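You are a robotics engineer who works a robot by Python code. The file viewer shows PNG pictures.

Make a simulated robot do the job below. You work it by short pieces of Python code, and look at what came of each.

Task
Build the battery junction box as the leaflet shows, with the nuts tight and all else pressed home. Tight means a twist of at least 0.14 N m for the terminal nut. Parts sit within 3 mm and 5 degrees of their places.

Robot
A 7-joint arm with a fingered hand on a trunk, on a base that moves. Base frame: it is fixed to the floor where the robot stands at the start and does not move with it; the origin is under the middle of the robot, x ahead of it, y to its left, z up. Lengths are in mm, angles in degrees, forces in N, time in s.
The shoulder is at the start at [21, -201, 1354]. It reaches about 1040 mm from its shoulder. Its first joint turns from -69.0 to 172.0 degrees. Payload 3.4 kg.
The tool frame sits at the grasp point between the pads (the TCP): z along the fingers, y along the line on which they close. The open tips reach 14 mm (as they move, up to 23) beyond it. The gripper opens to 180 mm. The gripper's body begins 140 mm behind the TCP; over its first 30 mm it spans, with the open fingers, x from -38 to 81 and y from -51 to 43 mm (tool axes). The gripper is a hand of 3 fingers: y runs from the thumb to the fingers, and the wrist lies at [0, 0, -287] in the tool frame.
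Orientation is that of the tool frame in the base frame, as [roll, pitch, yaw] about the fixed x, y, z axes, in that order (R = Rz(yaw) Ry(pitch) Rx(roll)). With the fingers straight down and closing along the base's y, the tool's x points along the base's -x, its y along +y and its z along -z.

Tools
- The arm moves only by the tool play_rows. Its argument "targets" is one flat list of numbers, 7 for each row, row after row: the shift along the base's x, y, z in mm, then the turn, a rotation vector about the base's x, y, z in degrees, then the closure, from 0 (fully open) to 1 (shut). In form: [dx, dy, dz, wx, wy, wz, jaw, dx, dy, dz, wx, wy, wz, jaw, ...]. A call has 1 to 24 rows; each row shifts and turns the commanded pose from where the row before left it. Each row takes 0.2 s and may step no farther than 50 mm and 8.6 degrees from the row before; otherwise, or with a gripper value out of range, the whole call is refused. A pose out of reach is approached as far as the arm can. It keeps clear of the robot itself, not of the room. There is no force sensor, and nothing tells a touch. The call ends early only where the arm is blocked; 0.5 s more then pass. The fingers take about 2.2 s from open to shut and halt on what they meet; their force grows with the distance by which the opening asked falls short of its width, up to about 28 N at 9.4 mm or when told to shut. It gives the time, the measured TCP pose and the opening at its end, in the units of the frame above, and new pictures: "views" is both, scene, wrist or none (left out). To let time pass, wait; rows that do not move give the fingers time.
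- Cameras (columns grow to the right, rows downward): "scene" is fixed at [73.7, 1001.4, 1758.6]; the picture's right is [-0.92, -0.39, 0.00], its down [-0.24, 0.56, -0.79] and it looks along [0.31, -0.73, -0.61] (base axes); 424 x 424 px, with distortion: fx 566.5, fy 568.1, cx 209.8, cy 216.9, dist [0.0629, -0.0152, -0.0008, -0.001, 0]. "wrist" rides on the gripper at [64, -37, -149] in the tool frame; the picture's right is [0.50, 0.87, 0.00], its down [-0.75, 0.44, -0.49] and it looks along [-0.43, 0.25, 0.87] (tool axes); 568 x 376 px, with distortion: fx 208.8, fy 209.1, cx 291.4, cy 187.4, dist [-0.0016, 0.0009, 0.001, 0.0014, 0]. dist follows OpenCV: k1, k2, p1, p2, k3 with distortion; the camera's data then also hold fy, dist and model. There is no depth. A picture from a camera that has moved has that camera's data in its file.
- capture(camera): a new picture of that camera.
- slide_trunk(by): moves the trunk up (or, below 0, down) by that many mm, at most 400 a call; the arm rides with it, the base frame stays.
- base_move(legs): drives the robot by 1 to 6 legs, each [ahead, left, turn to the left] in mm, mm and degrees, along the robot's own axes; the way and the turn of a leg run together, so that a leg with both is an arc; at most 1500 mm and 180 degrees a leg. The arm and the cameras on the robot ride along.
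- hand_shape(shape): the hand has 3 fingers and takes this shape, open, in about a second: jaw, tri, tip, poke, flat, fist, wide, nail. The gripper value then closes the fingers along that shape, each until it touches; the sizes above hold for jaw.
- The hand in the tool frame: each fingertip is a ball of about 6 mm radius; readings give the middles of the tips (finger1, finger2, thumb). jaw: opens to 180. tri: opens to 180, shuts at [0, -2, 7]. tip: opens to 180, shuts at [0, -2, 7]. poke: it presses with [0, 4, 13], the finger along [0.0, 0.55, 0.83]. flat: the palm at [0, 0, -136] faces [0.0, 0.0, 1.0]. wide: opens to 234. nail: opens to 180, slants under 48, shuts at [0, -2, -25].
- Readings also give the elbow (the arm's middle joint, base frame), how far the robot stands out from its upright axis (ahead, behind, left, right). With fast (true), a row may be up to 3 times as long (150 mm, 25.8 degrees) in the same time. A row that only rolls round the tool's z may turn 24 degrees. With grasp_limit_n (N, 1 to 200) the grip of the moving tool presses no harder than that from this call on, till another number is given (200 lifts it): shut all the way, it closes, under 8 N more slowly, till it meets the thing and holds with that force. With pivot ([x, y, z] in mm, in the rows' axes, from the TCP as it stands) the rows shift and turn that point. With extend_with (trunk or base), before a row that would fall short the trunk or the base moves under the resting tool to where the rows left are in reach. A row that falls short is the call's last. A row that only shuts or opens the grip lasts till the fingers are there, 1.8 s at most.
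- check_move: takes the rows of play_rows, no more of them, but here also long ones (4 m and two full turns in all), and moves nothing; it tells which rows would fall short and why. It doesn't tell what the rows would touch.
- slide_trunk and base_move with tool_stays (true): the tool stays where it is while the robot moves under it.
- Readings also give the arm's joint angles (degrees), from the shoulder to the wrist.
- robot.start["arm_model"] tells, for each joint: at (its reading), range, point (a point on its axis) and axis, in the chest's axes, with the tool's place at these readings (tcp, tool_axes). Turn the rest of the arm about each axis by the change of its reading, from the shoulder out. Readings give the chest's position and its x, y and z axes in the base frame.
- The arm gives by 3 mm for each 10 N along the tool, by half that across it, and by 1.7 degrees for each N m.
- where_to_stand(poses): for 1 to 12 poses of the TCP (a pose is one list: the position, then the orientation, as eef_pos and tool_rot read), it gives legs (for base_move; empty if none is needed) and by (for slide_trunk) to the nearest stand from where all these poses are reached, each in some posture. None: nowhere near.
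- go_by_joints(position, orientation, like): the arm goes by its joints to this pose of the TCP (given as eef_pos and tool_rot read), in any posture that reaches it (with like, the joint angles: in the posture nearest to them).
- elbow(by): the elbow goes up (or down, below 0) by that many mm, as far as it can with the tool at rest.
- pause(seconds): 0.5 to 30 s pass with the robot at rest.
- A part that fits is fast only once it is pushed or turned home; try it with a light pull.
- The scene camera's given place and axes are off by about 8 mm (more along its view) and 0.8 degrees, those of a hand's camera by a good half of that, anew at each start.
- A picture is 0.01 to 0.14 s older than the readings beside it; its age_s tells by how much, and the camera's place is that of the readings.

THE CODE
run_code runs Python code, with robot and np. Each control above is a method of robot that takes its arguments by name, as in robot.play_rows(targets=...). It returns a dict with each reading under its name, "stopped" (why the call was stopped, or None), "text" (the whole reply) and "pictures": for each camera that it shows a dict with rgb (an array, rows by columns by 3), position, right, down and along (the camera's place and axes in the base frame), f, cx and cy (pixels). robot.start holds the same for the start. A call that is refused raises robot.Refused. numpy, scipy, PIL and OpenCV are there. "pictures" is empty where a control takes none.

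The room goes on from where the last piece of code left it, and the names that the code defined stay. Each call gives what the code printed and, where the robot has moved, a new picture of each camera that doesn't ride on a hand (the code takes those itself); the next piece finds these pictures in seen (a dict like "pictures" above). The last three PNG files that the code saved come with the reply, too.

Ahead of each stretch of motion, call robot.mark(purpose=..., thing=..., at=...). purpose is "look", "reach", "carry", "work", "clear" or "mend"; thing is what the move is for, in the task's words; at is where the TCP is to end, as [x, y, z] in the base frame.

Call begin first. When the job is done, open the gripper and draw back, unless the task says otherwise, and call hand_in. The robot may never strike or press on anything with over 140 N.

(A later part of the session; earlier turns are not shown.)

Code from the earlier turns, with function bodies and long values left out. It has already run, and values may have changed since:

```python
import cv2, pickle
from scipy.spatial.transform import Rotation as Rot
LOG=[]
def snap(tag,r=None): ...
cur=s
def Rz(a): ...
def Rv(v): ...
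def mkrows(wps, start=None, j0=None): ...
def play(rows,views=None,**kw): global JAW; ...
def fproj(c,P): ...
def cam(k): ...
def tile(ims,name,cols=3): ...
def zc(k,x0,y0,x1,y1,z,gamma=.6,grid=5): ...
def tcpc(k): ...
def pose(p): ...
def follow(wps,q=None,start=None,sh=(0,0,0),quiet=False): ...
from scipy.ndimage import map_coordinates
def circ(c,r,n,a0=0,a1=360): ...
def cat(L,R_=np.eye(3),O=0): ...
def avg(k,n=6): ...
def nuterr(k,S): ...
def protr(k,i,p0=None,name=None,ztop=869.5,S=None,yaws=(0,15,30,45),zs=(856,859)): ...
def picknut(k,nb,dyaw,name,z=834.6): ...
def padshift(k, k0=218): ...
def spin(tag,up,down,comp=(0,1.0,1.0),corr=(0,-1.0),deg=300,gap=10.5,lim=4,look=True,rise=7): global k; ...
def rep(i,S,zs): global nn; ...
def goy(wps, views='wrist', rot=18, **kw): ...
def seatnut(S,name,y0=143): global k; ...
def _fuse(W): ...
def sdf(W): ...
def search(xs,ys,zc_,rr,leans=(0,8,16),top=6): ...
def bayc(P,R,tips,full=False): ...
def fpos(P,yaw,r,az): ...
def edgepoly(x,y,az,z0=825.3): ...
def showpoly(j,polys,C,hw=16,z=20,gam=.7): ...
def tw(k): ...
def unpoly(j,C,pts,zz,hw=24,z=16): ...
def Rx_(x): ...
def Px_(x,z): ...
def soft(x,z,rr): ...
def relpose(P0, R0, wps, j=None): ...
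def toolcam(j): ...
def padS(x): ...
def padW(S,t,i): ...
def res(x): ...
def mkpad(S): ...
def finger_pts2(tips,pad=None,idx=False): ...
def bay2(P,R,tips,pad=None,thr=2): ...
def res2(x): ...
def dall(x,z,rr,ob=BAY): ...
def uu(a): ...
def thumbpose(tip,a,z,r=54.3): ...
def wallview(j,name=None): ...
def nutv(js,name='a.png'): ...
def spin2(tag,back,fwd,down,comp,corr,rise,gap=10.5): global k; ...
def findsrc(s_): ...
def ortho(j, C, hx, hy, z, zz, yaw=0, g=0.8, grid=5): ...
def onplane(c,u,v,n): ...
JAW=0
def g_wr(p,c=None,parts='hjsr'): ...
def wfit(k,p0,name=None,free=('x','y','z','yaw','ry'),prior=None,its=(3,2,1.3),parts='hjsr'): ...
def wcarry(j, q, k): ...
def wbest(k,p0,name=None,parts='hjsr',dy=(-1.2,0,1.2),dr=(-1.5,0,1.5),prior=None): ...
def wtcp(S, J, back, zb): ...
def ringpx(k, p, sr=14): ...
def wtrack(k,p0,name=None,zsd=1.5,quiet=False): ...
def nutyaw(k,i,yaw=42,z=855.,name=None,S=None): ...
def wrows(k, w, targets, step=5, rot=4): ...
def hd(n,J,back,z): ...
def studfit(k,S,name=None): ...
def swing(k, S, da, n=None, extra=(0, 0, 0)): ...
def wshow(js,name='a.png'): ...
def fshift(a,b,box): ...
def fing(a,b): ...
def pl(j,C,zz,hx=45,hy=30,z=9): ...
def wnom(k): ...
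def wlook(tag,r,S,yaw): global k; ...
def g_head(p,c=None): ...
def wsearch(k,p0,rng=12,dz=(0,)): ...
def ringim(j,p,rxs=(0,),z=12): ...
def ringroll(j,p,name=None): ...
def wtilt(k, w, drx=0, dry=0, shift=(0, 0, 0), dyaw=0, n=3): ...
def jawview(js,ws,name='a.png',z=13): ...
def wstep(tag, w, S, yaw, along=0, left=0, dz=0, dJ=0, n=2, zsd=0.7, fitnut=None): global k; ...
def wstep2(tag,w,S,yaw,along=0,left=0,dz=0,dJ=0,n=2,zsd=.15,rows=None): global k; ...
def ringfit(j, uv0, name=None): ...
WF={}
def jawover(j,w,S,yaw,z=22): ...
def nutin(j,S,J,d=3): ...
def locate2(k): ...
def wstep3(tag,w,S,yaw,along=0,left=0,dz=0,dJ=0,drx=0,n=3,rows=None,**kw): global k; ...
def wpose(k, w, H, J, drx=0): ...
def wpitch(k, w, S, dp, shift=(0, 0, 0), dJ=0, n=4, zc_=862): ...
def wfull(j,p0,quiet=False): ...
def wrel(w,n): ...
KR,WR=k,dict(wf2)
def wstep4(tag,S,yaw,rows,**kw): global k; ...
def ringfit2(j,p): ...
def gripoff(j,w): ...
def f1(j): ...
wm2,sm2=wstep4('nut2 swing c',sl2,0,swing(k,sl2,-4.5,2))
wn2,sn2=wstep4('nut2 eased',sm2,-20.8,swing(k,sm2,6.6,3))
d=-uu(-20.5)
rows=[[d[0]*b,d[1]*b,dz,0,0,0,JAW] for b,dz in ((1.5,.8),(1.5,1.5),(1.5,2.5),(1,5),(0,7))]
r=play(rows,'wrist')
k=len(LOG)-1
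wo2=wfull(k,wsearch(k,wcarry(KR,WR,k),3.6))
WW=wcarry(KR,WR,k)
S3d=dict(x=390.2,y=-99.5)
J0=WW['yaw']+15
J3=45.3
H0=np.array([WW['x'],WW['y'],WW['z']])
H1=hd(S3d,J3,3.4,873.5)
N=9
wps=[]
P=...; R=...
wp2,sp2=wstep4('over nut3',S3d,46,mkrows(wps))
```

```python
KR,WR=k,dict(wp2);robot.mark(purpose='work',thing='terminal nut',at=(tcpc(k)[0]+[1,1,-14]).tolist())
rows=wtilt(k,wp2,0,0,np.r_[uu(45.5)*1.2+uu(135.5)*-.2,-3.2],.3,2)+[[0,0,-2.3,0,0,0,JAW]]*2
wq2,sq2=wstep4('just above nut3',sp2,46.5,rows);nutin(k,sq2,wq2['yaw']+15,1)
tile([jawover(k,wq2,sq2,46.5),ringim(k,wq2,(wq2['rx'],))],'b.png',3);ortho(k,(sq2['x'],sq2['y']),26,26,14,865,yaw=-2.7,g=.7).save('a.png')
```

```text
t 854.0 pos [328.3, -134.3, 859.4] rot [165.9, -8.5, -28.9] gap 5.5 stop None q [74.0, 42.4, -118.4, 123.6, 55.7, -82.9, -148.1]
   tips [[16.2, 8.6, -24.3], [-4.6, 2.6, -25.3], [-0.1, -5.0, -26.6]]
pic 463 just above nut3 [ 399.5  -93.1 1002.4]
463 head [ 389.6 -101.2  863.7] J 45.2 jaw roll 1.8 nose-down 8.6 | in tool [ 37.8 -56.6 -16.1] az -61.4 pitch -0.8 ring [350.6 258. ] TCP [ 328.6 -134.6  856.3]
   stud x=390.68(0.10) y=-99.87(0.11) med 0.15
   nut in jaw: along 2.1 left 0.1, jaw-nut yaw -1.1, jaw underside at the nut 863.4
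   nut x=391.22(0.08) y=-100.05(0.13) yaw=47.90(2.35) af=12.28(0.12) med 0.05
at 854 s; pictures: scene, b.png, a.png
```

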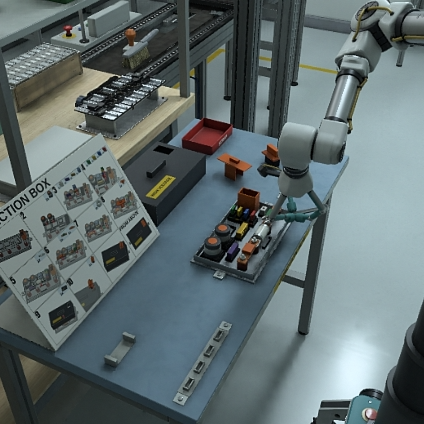

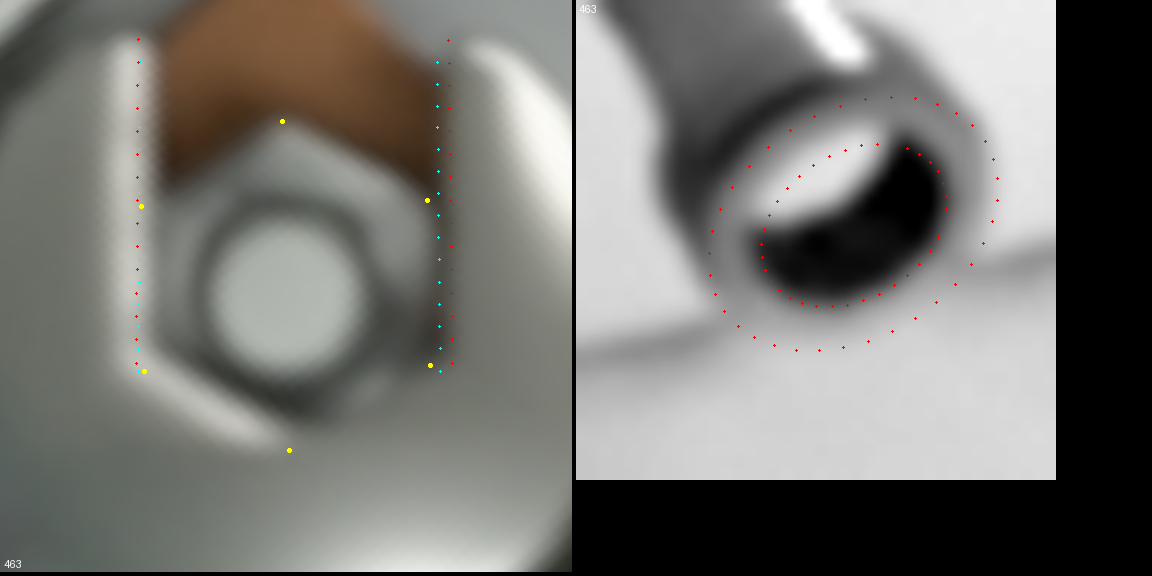

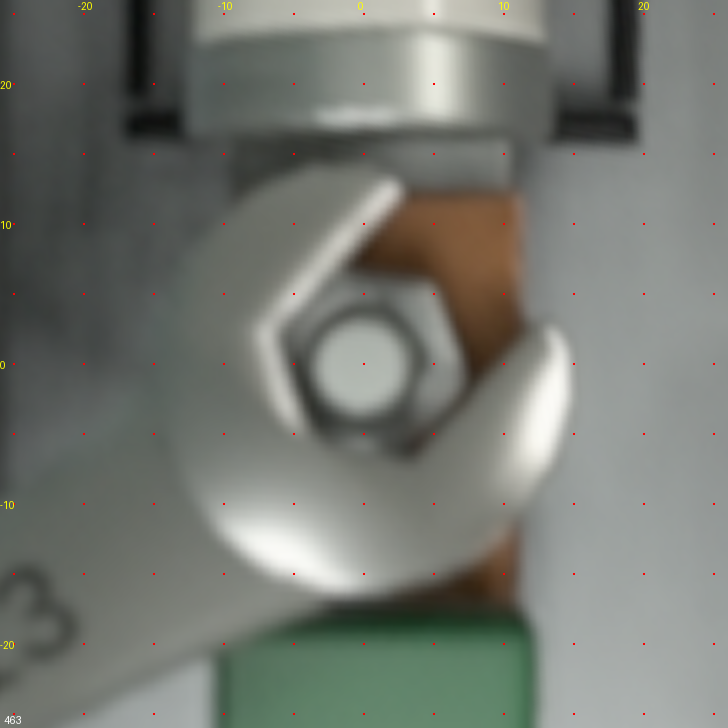

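```python
rows=wtilt(k,wq2,0,0,np.r_[-uu(45.5)*1.5+uu(135.5)*.5,-.4],.5,2)+[[0,0,-1.05,0,0,0,JAW]]*3
wr2,sr2=wstep4('lowering on nut3',sq2,46.8,rows);nutin(k,sr2,wr2['yaw']+15,1)
tile([jawover(k,wr2,sr2,46.8),ringim(k,wr2,(wr2['rx'],))],'b.png',3)
```

```text
t 855.3 pos [326.2, -135.8, 854.8] rot [165.9, -8.4, -28.3] gap 5.5 stop None q [73.6, 42.6, -118.7, 123.6, 55.1, -82.5, -148.5]
   tips [[16.2, 8.6, -24.3], [-4.6, 2.6, -25.3], [-0.1, -5.0, -26.6]]
pic 464 lowering on nut3 [398.6 -92.1 998.2]
464 head [ 387.9 -101.6  864.1] J 45.7 jaw roll -0.8 nose-down 7.0 | in tool [ 38.8 -56.3 -18.6] az -60.5 pitch 1.4 ring [348.2 255.6] TCP [ 326.7 -135.7  854.1]
   stud x=390.44(0.07) y=-99.33(0.12) med 0.12
   nut in jaw: along 3.7 left -0.2, jaw-nut yaw -1.2, jaw underside at the nut 863.7
   nut x=390.70(0.08) y=-99.65(0.11) yaw=47.17(2.41) af=12.92(0.11) med 0.03
at 855 s; pictures: scene, b.png
```

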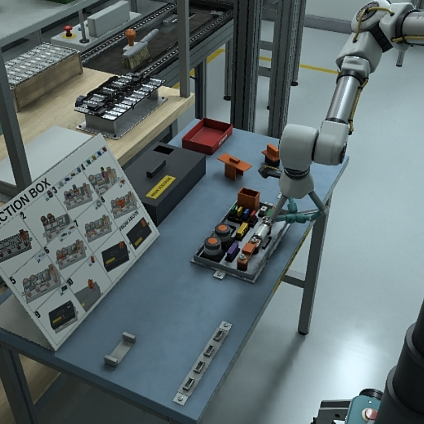

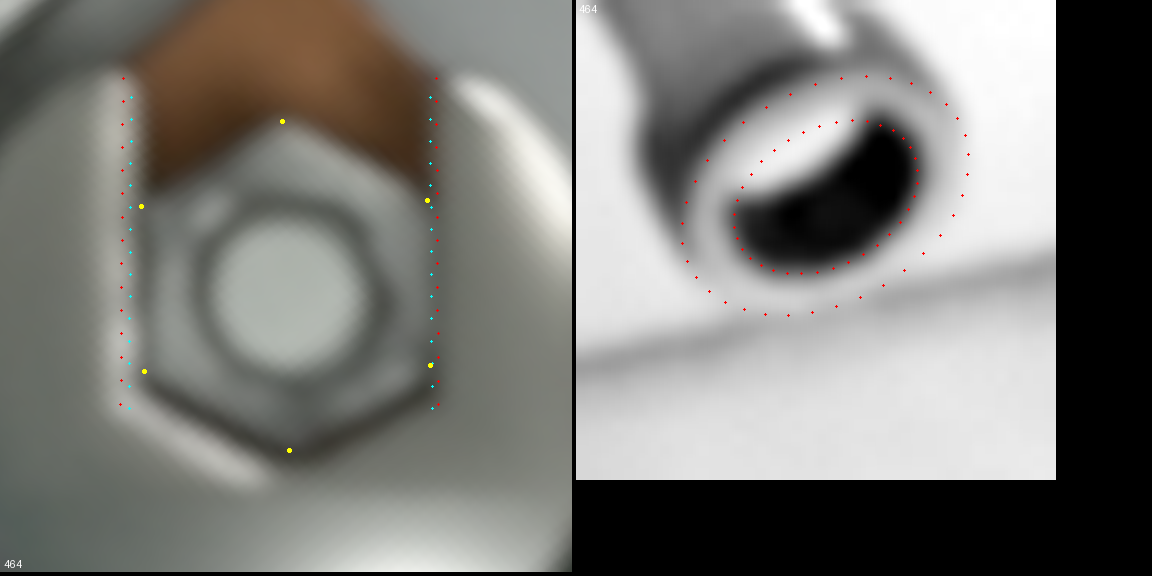

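```python
rows=wtilt(k,wr2,0,0,np.r_[uu(136)*-2.6+uu(46)*.2,-.4],.5,6)
ws2,ss2=wstep4('sweep right on nut3',sr2,47,rows);nutin(k,ss2,ws2['yaw']+15,1)
tile([jawover(k-1,wr2,sr2,47),jawover(k,ws2,ss2,47),ringim(k,ws2,(ws2['rx'],))],'b.png',3)
```

```text
t 856.7 pos [329.3, -139.1, 853.3] rot [165.9, -8.4, -27.8] gap 5.9 stop None q [73.7, 42.8, -118.8, 123.2, 54.9, -82.0, -149.5]
   tips [[16.2, 8.6, -24.3], [-4.6, 2.6, -25.3], [-0.1, -5.0, -26.6]]
pic 465 sweep right on nut3 [401.7 -94.5 996.8]
465 head [ 390.4 -102.2  862.6] J 47.9 jaw roll -0.1 nose-down 7.1 | in tool [ 38.2 -57.4 -18.9] az -62.4 pitch 1.6 ring [352.5 254.3] TCP [ 329.3 -138.1  852.7]
   stud x=390.42(0.09) y=-99.20(0.09) med 0.11
   nut in jaw: along 2.4 left 2.0, jaw-nut yaw 0.9, jaw underside at the nut 862.3
   nut x=390.56(0.13) y=-99.49(0.11) yaw=46.22(2.32) af=13.06(0.17) med 0.02
at 857 s; pictures: scene, b.png
```

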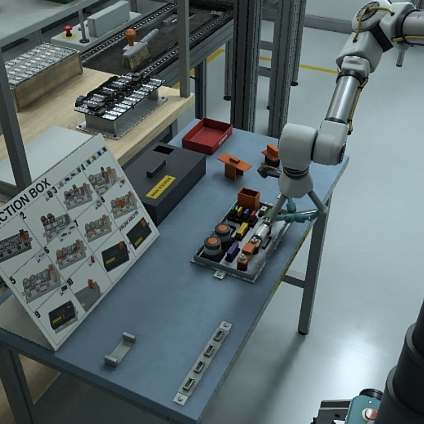

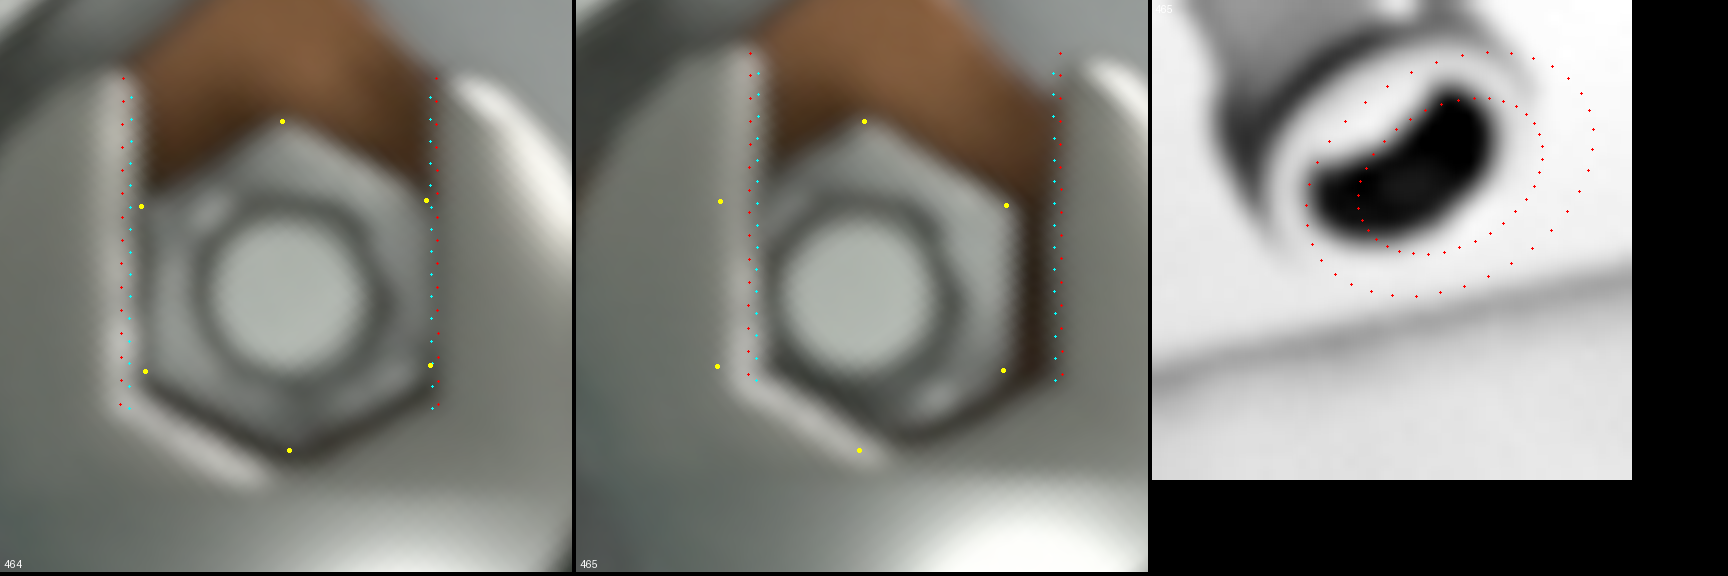

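```python
wfree=wcarry(KR,WR,k);wrel(wfree,dict(ss2,yaw=46.8));Jn=np.degrees(np.arctan2(*(pose(wfree)[0]@Rz(15))[1::-1,0]));print(Jn,wfree['yaw']+15)
# target: free pose, pitched, head centred, underside at the nut 863.3
Hc=np.array([wfree['x'],wfree['y'],wfree['z']]);dp=9.5;dJ=45.6-Jn
T=Rz(dJ)@Rv(np.r_[uu(Jn+90)*dp,0]);Rw=T@pose(wfree)[0]@Rz(15);Ht=np.array([ss2['x'],ss2['y'],863.3])-Rw@[3.3,-.15,0]
P_,R_=tcpc(k);Pt=Ht+T@(P_-Hc);print(Ht,Pt,Pt-P_);follow([('p',Pt,T@R_)])
v=Rot.from_matrix(T).as_rotvec(degrees=True);n=5;rows=[];prev=P_
for i in range(1,n+1):
    t=i/n;H=Hc+(Ht-Hc)*[t,t,min(1,t*2)];Pi=H+Rv(v*t)@(P_-Hc);rows.append([*(Pi-prev),*(v/n),JAW]);prev=Pi
wt2,st2=wstep4('pitched over nut3',ss2,46.8,rows);nutin(k,st2,46,1)
tile([jawover(k,wt2,st2,46.8),ringim(k,wt2,(wt2['rx'],))],'b.png',3)
```

```text
nut in jaw: along 3.3 left 2.3, jaw-nut yaw -0.5, jaw underside at the nut 859.3
46.28291531168139 46.17705744530096
[ 388.1 -101.3  864.3] [ 327.2 -135.5  868.3] [-2.1  2.5 15.7]
  p            [  75.   37. -117.  118.   66.  -89. -152.] err 0.0
t 858.0 pos [327.0, -135.9, 867.6] rot [156.8, -5.6, -27.1] gap 5.9 stop None q [76.5, 36.3, -118.0, 118.7, 67.1, -88.6, -151.2]
   tips [[16.2, 8.6, -24.3], [-4.6, 2.6, -25.3], [-0.1, -5.0, -26.6]]
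pic 466 pitched over nut3 [413.8 -77.9 996.4]
466 head [ 388.1 -101.9  863.7] J 46.7 jaw roll -8.7 nose-down 20.3 | in tool [ 38.8 -56.4 -16.7] az -60.4 pitch -0.3 ring [346.8 259.5] TCP [ 326.5 -136.   866.7]
   stud x=390.15(0.08) y=-99.25(0.09) med 0.08
   nut in jaw: along 4.0 left 0.6, jaw-nut yaw -1.8, jaw underside at the nut 862.3
   nut x=456.27(0.38) y=-29.72(0.23) yaw=47.37(1.77) af=-153.37(0.09) med 0.00
at 858 s; pictures: scene, b.png
```

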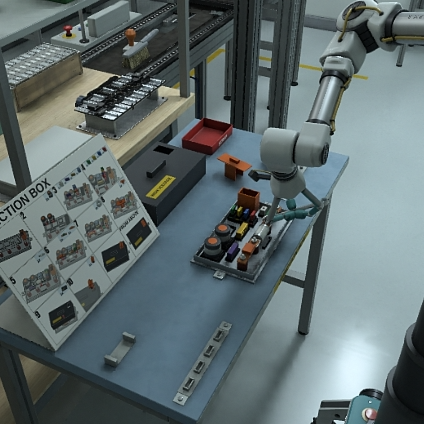

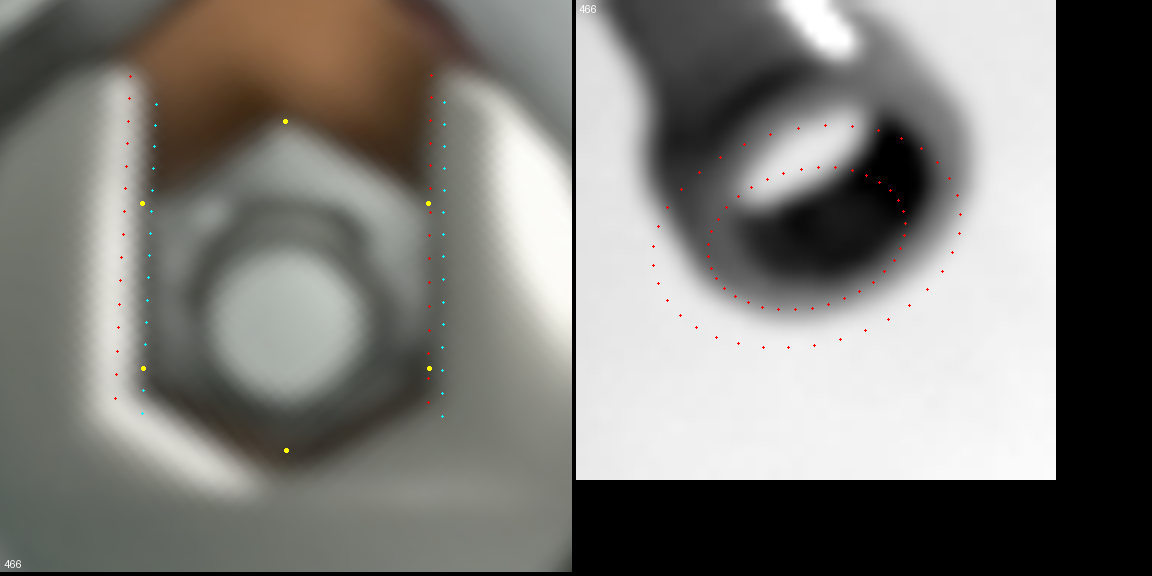

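```python
def ringfit2(j,p):
    c=dict(cam(j));a=c['rgb'].astype('f4');R0,O=pose(p);C=O+R0@[-p['L'],0,p['hr']];uv0=fproj(c,C[None])[0];u=np.round(uv0).astype(int);sub=a[u[1]-14:u[1]+14,u[0]-16:u[0]+16]
    lo,hi=np.percentile(sub,1),np.percentile(sub,99);c['rgb']=np.clip((a-lo)/(hi-lo)*200+20,0,255).astype('u1');gy=np.log(cv2.GaussianBlur(c['rgb'].astype('f4').mean(2),(0,0),.5))
    d=np.arange(-8,8.01,.25);X,Y=np.meshgrid(d,d);s=lambda r_:np.mean([map_coordinates(gy,[v[1]+Y,v[0]+X],order=1) for v in fproj(c,cat([circ((0,0,0),r_,22,100,300)],R0,C)[0])],0)
    M=s(8.0)-1.3*s(5.6);i=np.unravel_index(M.argmax(),M.shape);return uv0+[X[i],Y[i]],p['rx']+.7
for j in (463,464,465,466): WF[j]=wfull(j,wcarry(KR,WR,j))
wt2=WF[466];wrel(wt2,dict(st2,yaw=46.8))
rows=[[0,0,-.9,0,0,0,JAW]]*4
wu2,su2=wstep4('lowering on nut3 b',st2,46.8,rows)
tile([jawover(k,wu2,su2,46.8),ringim(k-1,wt2,(wt2['rx'],)),ringim(k,wu2,(wu2['rx'],))],'b.png',3)
```

```text
code559:3: RuntimeWarning: divide by zero encountered in log
  lo,hi=np.percentile(sub,1),np.percentile(sub,99);c['rgb']=np.clip((a-lo)/(hi-lo)*200+20,0,255).astype('u1');gy=np.log(cv2.GaussianBlur(c['rgb'].astype('f4').mean(2),(0,0),.5))
463 head [ 389.6 -101.2  864.3] J 45.3 jaw roll 1.1 nose-down 8.4 | in tool [ 37.9 -56.4 -16.6] az -61.3 pitch -0.3 ring [350.1 257.6] TCP [ 328.6 -134.6  856.3]
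464 head [ 387.8 -101.5  864.6] J 45.5 jaw roll 0.6 nose-down 6.2 | in tool [ 38.7 -56.2 -19.1] az -60.3 pitch 1.8 ring [347.8 255.4] TCP [ 326.7 -135.7  854.1]
465 head [ 390.3 -102.1  864.9] J 46.8 jaw roll 0.2 nose-down 4.6 | in tool [ 38.5 -56.9 -21.2] az -60.8 pitch 3.6 ring [347.6 252.8] TCP [ 329.3 -138.1  852.7]
466 head [ 387.8 -101.   865.1] J 45.9 jaw roll 0.9 nose-down 16.4 | in tool [ 38.3 -56.4 -18.2] az -60.9 pitch 1.0 ring [348.9 256.3] TCP [ 326.5 -136.   866.7]
   nut in jaw: along 3.9 left -0.5, jaw-nut yaw -0.7, jaw underside at the nut 864.1
t 859.0 pos [326.2, -136.5, 865.5] rot [156.8, -5.6, -27.1] gap 5.9 stop None q [76.3, 36.2, -118.1, 118.4, 66.9, -88.4, -151.2]
   tips [[16.2, 8.6, -24.3], [-4.6, 2.6, -25.3], [-0.1, -5.0, -26.6]]
pic 467 lowering on nut3 b [414.3 -76.8 994.3]
467 head [ 388.3 -100.4  864.1] J 45.6 jaw roll 0.7 nose-down 15.8 | in tool [ 38.6 -56.3 -18.9] az -60.4 pitch 1.6 ring [348.1 255.9] TCP [ 326.8 -135.4  865.1]
   stud x=390.35(0.10) y=-98.90(0.14) med 0.16
   nut in jaw: along 3.3 left -0.4, jaw-nut yaw -1.1, jaw underside at the nut 863.3
at 859 s; pictures: scene, b.png
```

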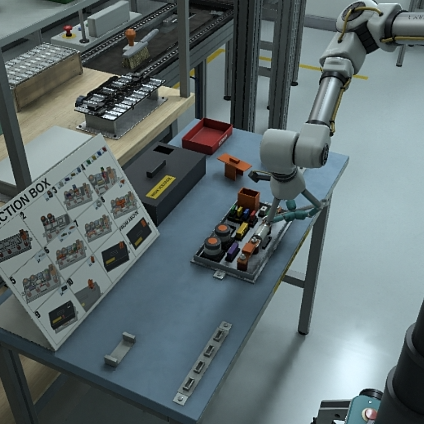

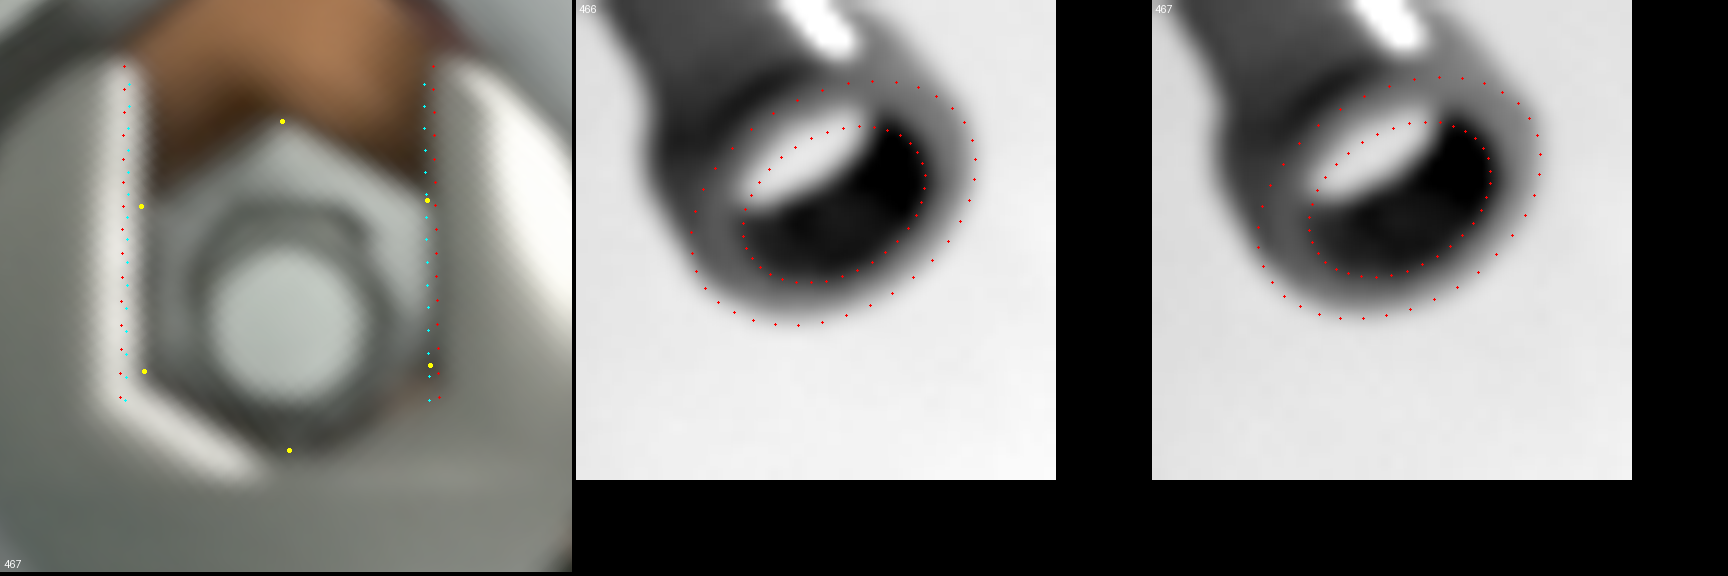

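```python
d=-uu(46)*.5+uu(136)*-.3;rows=[[d[0]/4,d[1]/4,-.8,0,0,0,JAW]]*4
wv2,sv2=wstep4('lowering on nut3 c',su2,46.8,rows)
tile([jawover(k,wv2,sv2,46.8),ringim(k-1,wu2,(wu2['rx'],)),ringim(k,wv2,(wv2['rx'],))],'b.png',3)
```

```text
t 860.2 pos [326.3, -137.4, 862.2] rot [157.0, -5.6, -27.1] gap 5.9 stop None q [76.0, 36.2, -118.2, 118.0, 66.5, -88.1, -151.3]
   tips [[16.1, 10.0, -24.2], [-4.6, 2.6, -25.3], [-0.1, -5.0, -26.6]]
pic 468 lowering on nut3 c [414.1 -78.5 991.6]
468 head [ 388.1 -100.8  862.4] J 45.9 jaw roll 0.5 nose-down 14.3 | in tool [ 38.7 -55.3 -20.5] az -60.3 pitch 2.9 ring [347.4 254.2] TCP [ 326.8 -135.6  861.3]
   stud x=390.27(0.08) y=-98.73(0.12) med 0.13
   nut in jaw: along 3.2 left -0.1, jaw-nut yaw -0.9, jaw underside at the nut 861.7
at 860 s; pictures: scene, b.png
```

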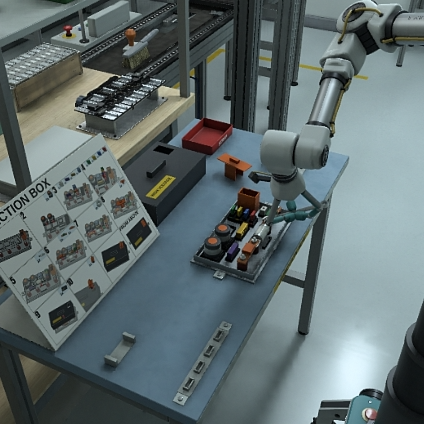

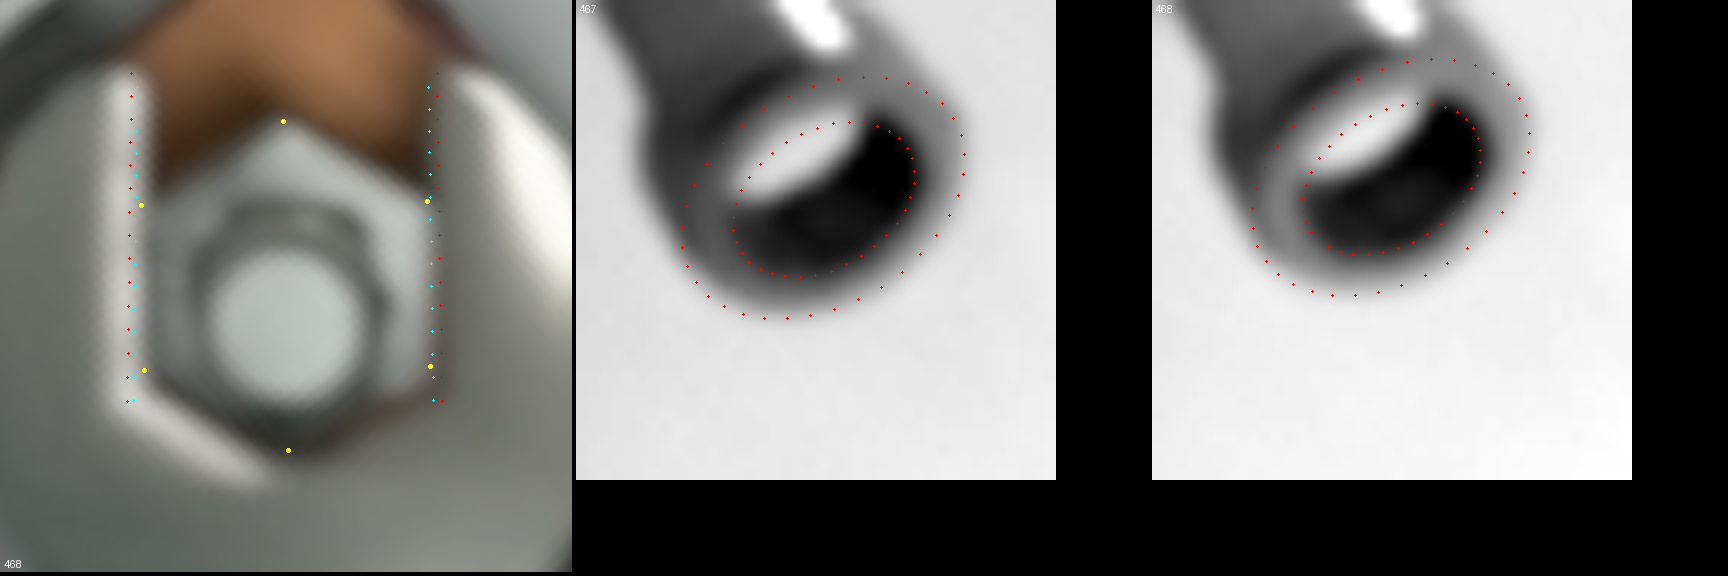

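```python
off=tcpc(k)[0]-np.r_[sv2['x'],sv2['y'],0];rows=[]
for da,dz in [(-2.2,-.15)]*6+[(1.6,-.4),(1.6,-.4)]:
    o2=Rz(da)@off;rows.append([*(o2-off+[0,0,dz]),0,0,da,JAW]);off=o2
ww2,sw2=wstep4('nut3 first turn',sv2,46.8,rows);nutin(k,sw2,ww2['yaw']+15,1)
tile([jawover(k,ww2,sw2,ww2['yaw']+15),ringim(k,ww2,(ww2['rx'],))],'b.png',3);zc(k,185,35,285,135,8,.7,0).save('a.png')
```

```text
t 862.3 pos [320.9, -126.3, 862.0] rot [156.9, -5.5, -37.4] gap 5.9 stop None q [74.6, 35.4, -115.2, 115.6, 71.0, -88.4, -143.9]
   tips [[16.1, 10.0, -24.2], [-4.6, 2.6, -25.3], [-0.3, -4.3, -27.1]]
pic 469 nut3 first turn [417.5 -83.4 988.4]
469 head [ 387.6 -101.3  861.5] J 32.6 jaw roll 0.3 nose-down 14.0 | in tool [ 38.2 -56.1 -20.4] az -57.5 pitch 2.7 ring [339.6 258.3] TCP [ 321.  -125.3  861.1]
   stud x=390.18(0.07) y=-99.66(0.10) med 0.09
   nut in jaw: along 3.1 left 0.0, jaw-nut yaw -14.1, jaw underside at the nut 860.8
   nut x=390.21(0.09) y=-99.91(0.10) yaw=34.83(1.85) af=12.88(0.13) med 0.02
at 862 s; pictures: scene, b.png, a.png
```

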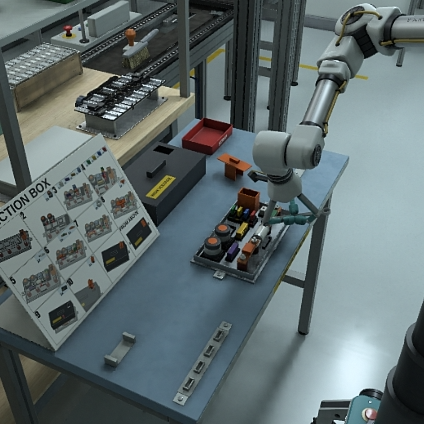

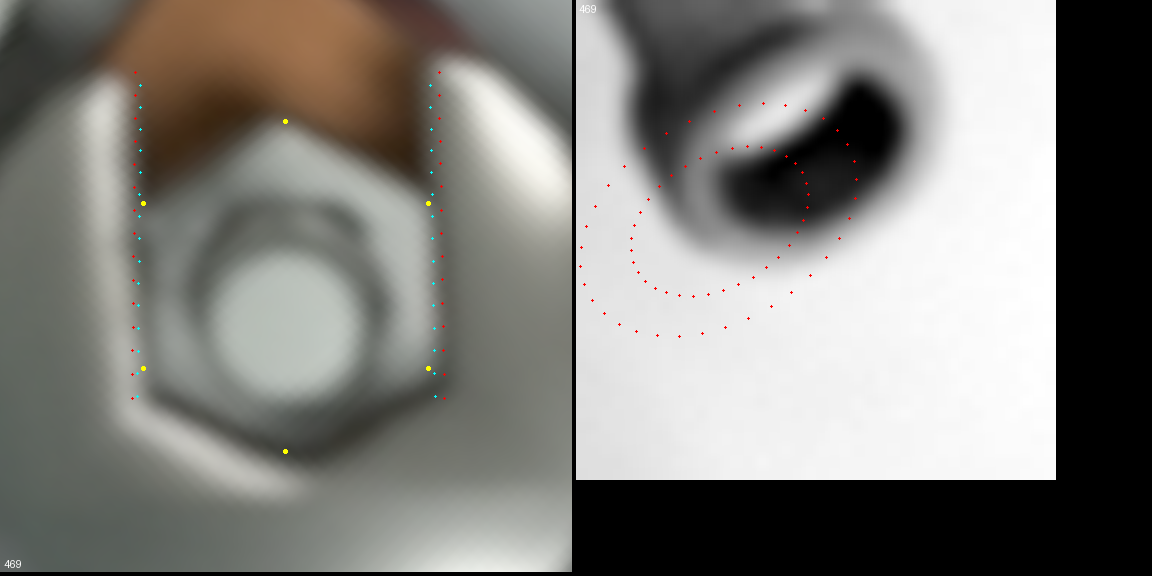

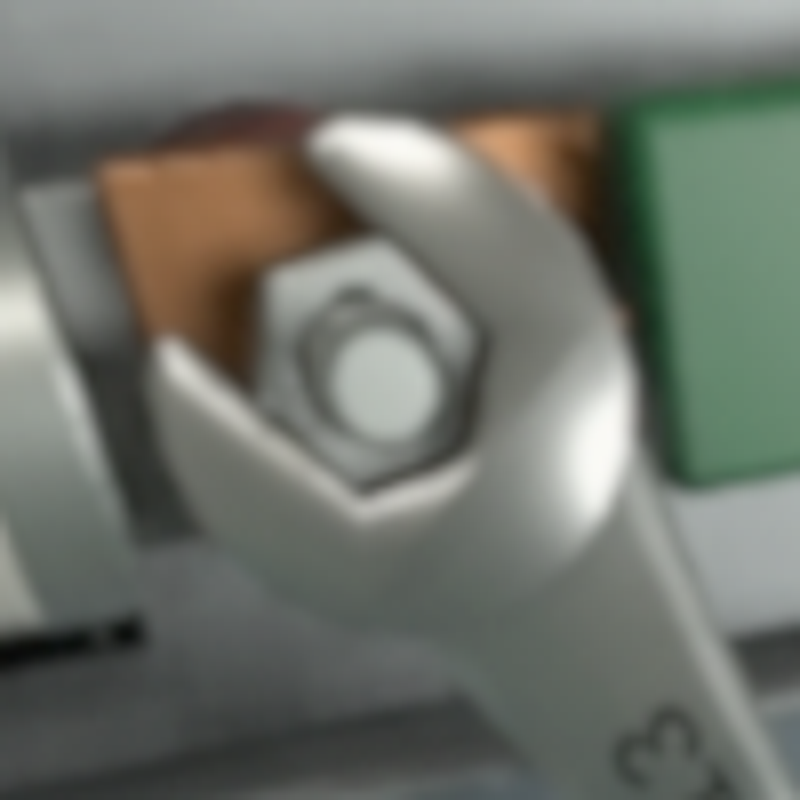

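```python
def wman(j,p0,rp):
    # as wfull, with the ring pixel given
    global ringfit2
    old=ringfit2;ringfit2=lambda j_,p:(np.array(rp,float),p['rx']+.7)
    try: return wfull(j,p0)
    finally: ringfit2=old
def ringtm(j,ref,uvref,sr=9):
    f=lambda i:cv2.GaussianBlur(np.log(LOG[i]['rgb'].astype('f4').mean(2)+10),(0,0),.6);x,y=np.round(uvref).astype(int)
    T=cv2.resize(f(ref)[y-8:y+8,x-10:x+10],None,fx=4,fy=4,interpolation=cv2.INTER_CUBIC);I=cv2.resize(f(j)[y-8-sr:y+8+sr,x-10-sr:x+10+sr],None,fx=4,fy=4,interpolation=cv2.INTER_CUBIC)
    M=cv2.matchTemplate(I,T,cv2.TM_CCOEFF_NORMED);i=np.unravel_index(M.argmax(),M.shape);return np.array(uvref)+[i[1]/4-sr,i[0]/4-sr],M.max()
rp,sc_=ringtm(k,464,(348.0,255.6));print(rp,sc_);ww2=wman(k,wcarry(KR,WR,k),rp);wrel(ww2,dict(sw2,yaw=34.8))
def wstep5(tag,S,yaw,rows,**kw):
    global k
    r=play(rows,'wrist',**kw);snap(tag,r);k=len(LOG)-1;avg(k,4);locate2(k);rp,sc_=max([ringtm(k,a,b) for a,b in ((464,(348.0,255.6)),(463,(350.6,258.)),(422,(348.3,257.3)),(448,(349.6,257.1)))],key=lambda t:t[1])
    w2=wman(k,wsearch(k,wcarry(KR,WR,k),3.6),rp);WF[k]=w2;s=studfit(k,(S['x'],S['y']));wrel(w2,dict(s,yaw=yaw));print('   ring match %.2f'%sc_,gripoff(k,w2));return w2,s
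rows=wpitch(k,ww2,sw2,-7,np.r_[-uu(35)*1.1,-.6],-1.2,5)
wx2,sx2=wstep5('nut3 sink',sw2,34.8,rows);nutin(k,sx2,wx2['yaw']+15,1)
tile([jawover(k,wx2,sx2,34.8),ringim(k,wx2,(wx2['rx'],))],'b.png',3)
```

```text
[346.8 252.1] 0.95675623
469 head [ 388.  -101.1  863.7] J 35.8 jaw roll 0.0 nose-down 12.9 | in tool [ 38.5 -55.5 -22.5] az -60.1 pitch 4.6 ring [346.8 252.1] TCP [ 321.  -125.3  861.1]
   nut in jaw: along 3.2 left -0.1, jaw-nut yaw 1.0, jaw underside at the nut 863.1
t 863.8 pos [318.9, -124.5, 851.7] rot [163.4, -7.8, -39.1] gap 5.9 stop None q [73.1, 39.2, -116.3, 120.2, 62.5, -84.6, -139.7]
   tips [[15.7, 8.2, -24.1], [-4.6, 2.6, -25.3], [-0.5, -4.7, -25.6]]
pic 470 nut3 sink [403.1 -92.2 992.5]
470 head [ 386.2 -101.9  859.7] J 34.1 jaw roll 0.1 nose-down 7.3 | in tool [ 38.8 -55.7 -20.8] az -59.8 pitch 3.2 ring [346.5 254.4] TCP [ 319.4 -123.8  850.4]
   stud x=390.51(0.10) y=-99.17(0.08) med 0.13
   nut in jaw: along 4.9 left -0.2, jaw-nut yaw -0.7, jaw underside at the nut 859.1
   ring match 0.99 (6.25, -0.45, -59.8)
   nut x=390.45(0.07) y=-99.51(0.10) yaw=34.94(1.84) af=13.16(0.10) med 0.10
at 864 s; pictures: scene, b.png
```

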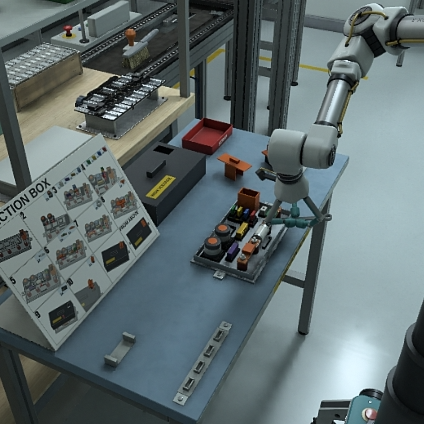

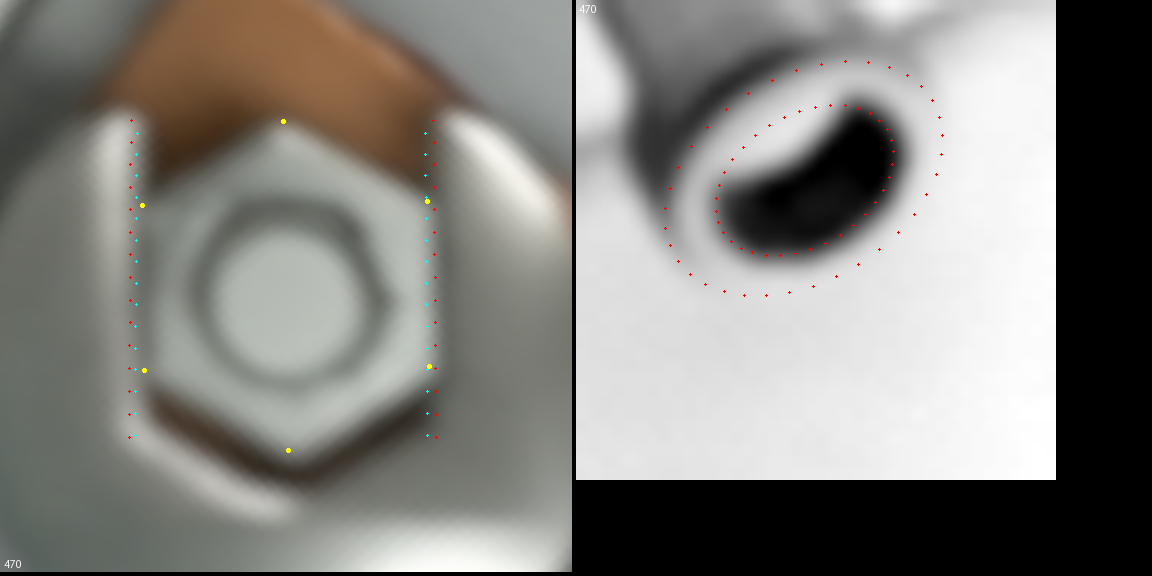

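```python
K3=k;rows=[[*(uu(34)*1.2),-.6,0,0,0,JAW]]+swing(k,dict(x=sx2['x']-1.0,y=sx2['y']-.65),-36,13)
wy2,sy2=wstep5('nut3 swing',sx2,0,rows);nutin(k,sy2,wy2['yaw']+15,3.5);fing(K3,k);wshow((k-1,k));tile([f1(j) for j in (K3,k,459,446)],'b.png',4)
```

```text
t 867.4 pos [320.3, -76.5, 850.9] rot [163.5, -7.9, -75.3] gap 5.9 stop None q [69.2, 35.9, -106.5, 112.2, 74.7, -84.7, -112.3]
   tips [[15.8, 10.6, -23.8], [-4.6, 2.6, -25.3], [-0.5, -4.7, -25.6]]
pic 471 nut3 swing [ 406.9 -101.3  990.4]
471 head [387.3 -99.6 859.8] J -2.1 jaw roll -0.1 nose-down 6.5 | in tool [ 39.2 -55.5 -21.4] az -59.4 pitch 3.8 ring [345.6 252.8] TCP [320.2 -77.8 849.7]
   stud x=390.47(0.15) y=-99.61(0.09) med 0.20
   nut in jaw: along 3.0 left 0.1, jaw-nut yaw -2.1, jaw underside at the nut 859.5
   ring match 0.80 (6.21, -0.37, -59.4)
   nut x=390.42(0.07) y=-99.70(0.12) yaw=1.01(2.24) af=12.90(0.11) med 0.10
   finger1 [0.2 0.6] thumb [-0.1 -0.1] finger2 [0.3 1. ]
at 867 s; pictures: scene, a.png, b.png
```

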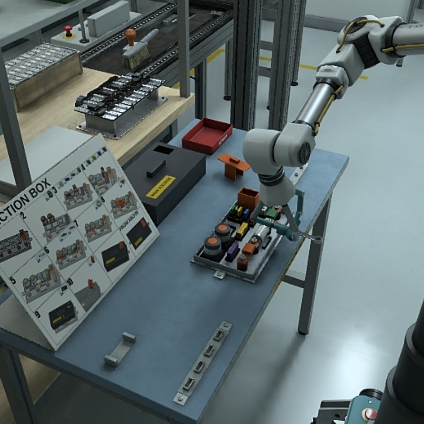

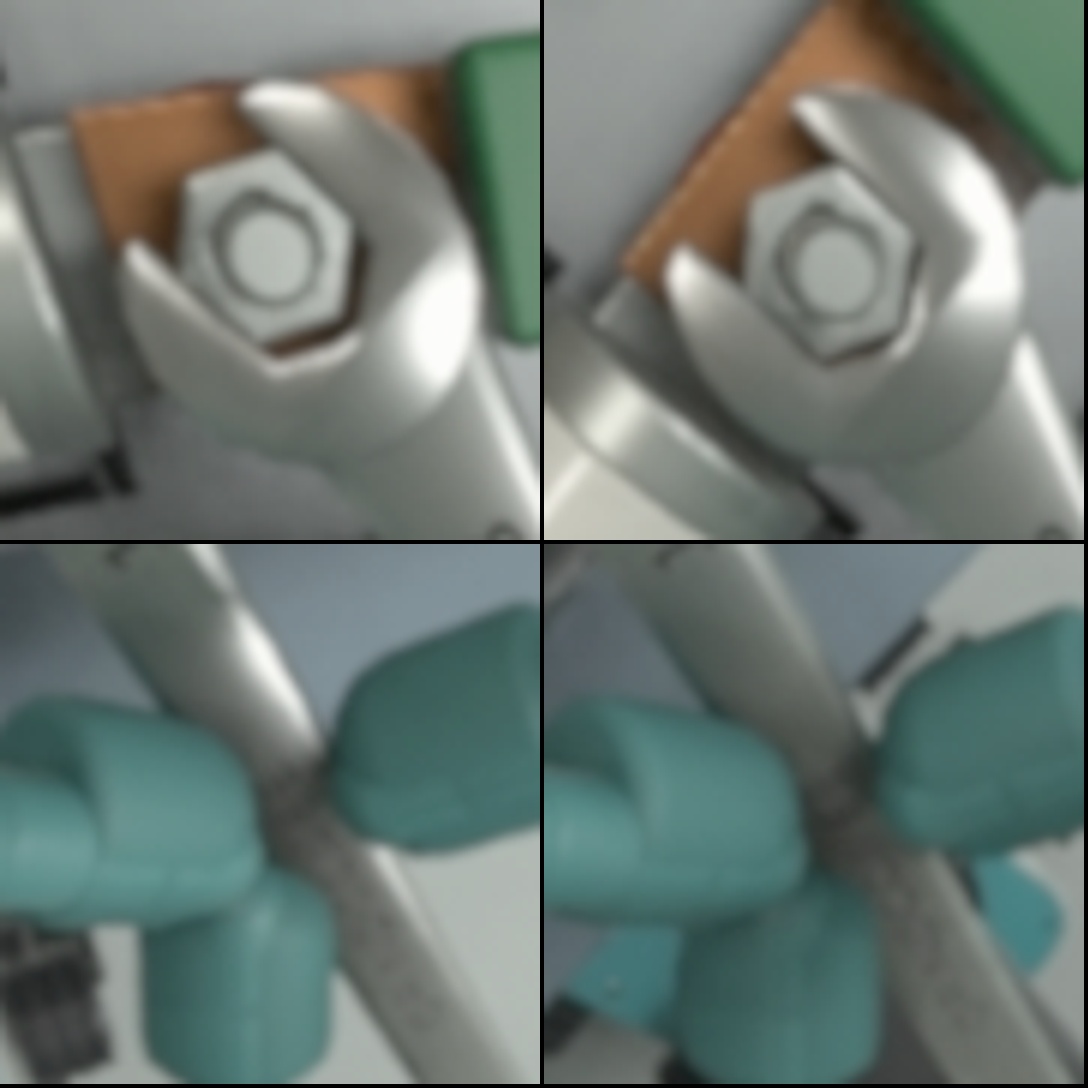

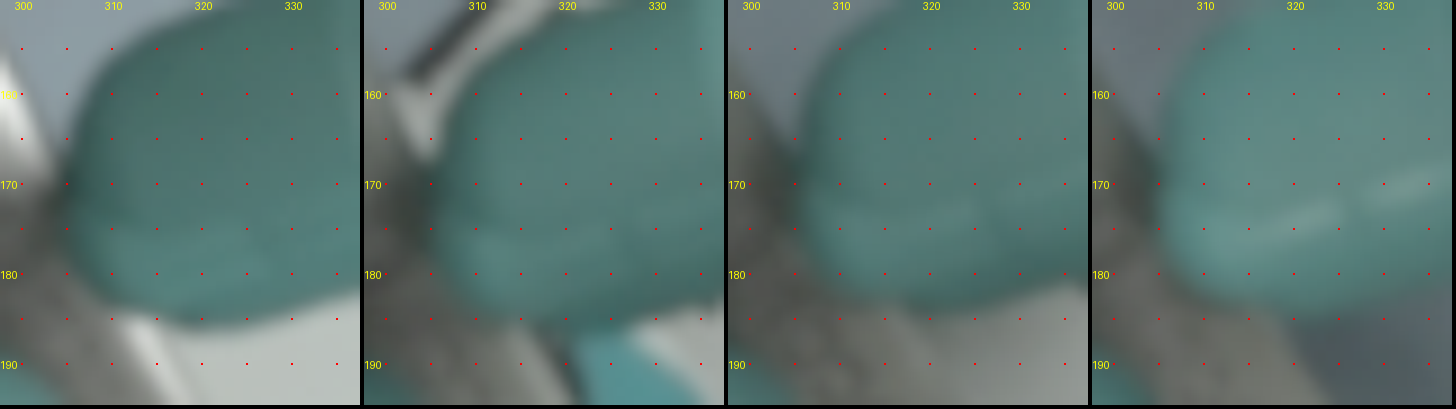

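```python
import inspect, datetime
robot.mark(purpose="work",thing="terminal nut 3 (wrench)",at=[327,-57,851])
wz2,sz2=wstep5('nut3 swing b',sy2,0,swing(k,sy2,-16,6))
J=wz2['yaw']+15
print(J, cur['eef_pos'] if 'eef_pos' in cur else '')
try: n3=nutin(k,sz2,J)
except Exception as e: print(e)
fing(K3,k)
wshow([K3,471,k]); tile([f1(K3),f1(471),f1(k)],'b.png',3)
```

```text
t 869.0 pos [329.3, -58.8, 851.0] rot [163.7, -7.8, -91.0] gap 5.9 stop None q [68.3, 35.2, -103.5, 108.6, 78.5, -82.8, -101.0]
   tips [[15.8, 10.6, -23.8], [-4.6, 2.6, -25.3], [-0.5, -4.7, -25.6]]
pic 472 nut3 swing b [ 405.2 -105.   991. ]
472 head [387.1 -98.8 860. ] J -18.2 jaw roll 0.2 nose-down 7.3 | in tool [ 39.5 -55.3 -20.2] az -59.4 pitch 2.8 ring [345.8 253.8] TCP [329.1 -59.2 850.8]
   stud x=389.95(0.14) y=-99.67(0.09) med 0.20
   nut in jaw: along 2.8 left 0.1, jaw-nut yaw -18.2, jaw underside at the nut 859.6
   ring match 0.87 (6.51, -0.45, -59.4)
-18.214358262161774 [329.3, -58.8, 851.0]
   nut x=390.05(0.08) y=-99.68(0.10) yaw=-14.79(1.86) af=13.00(0.11) med 0.07
   finger1 [-0.1  0.9] thumb [0.1 0.1] finger2 [-0.2  0.3]
at 869 s; pictures: scene, a.png, b.png
```

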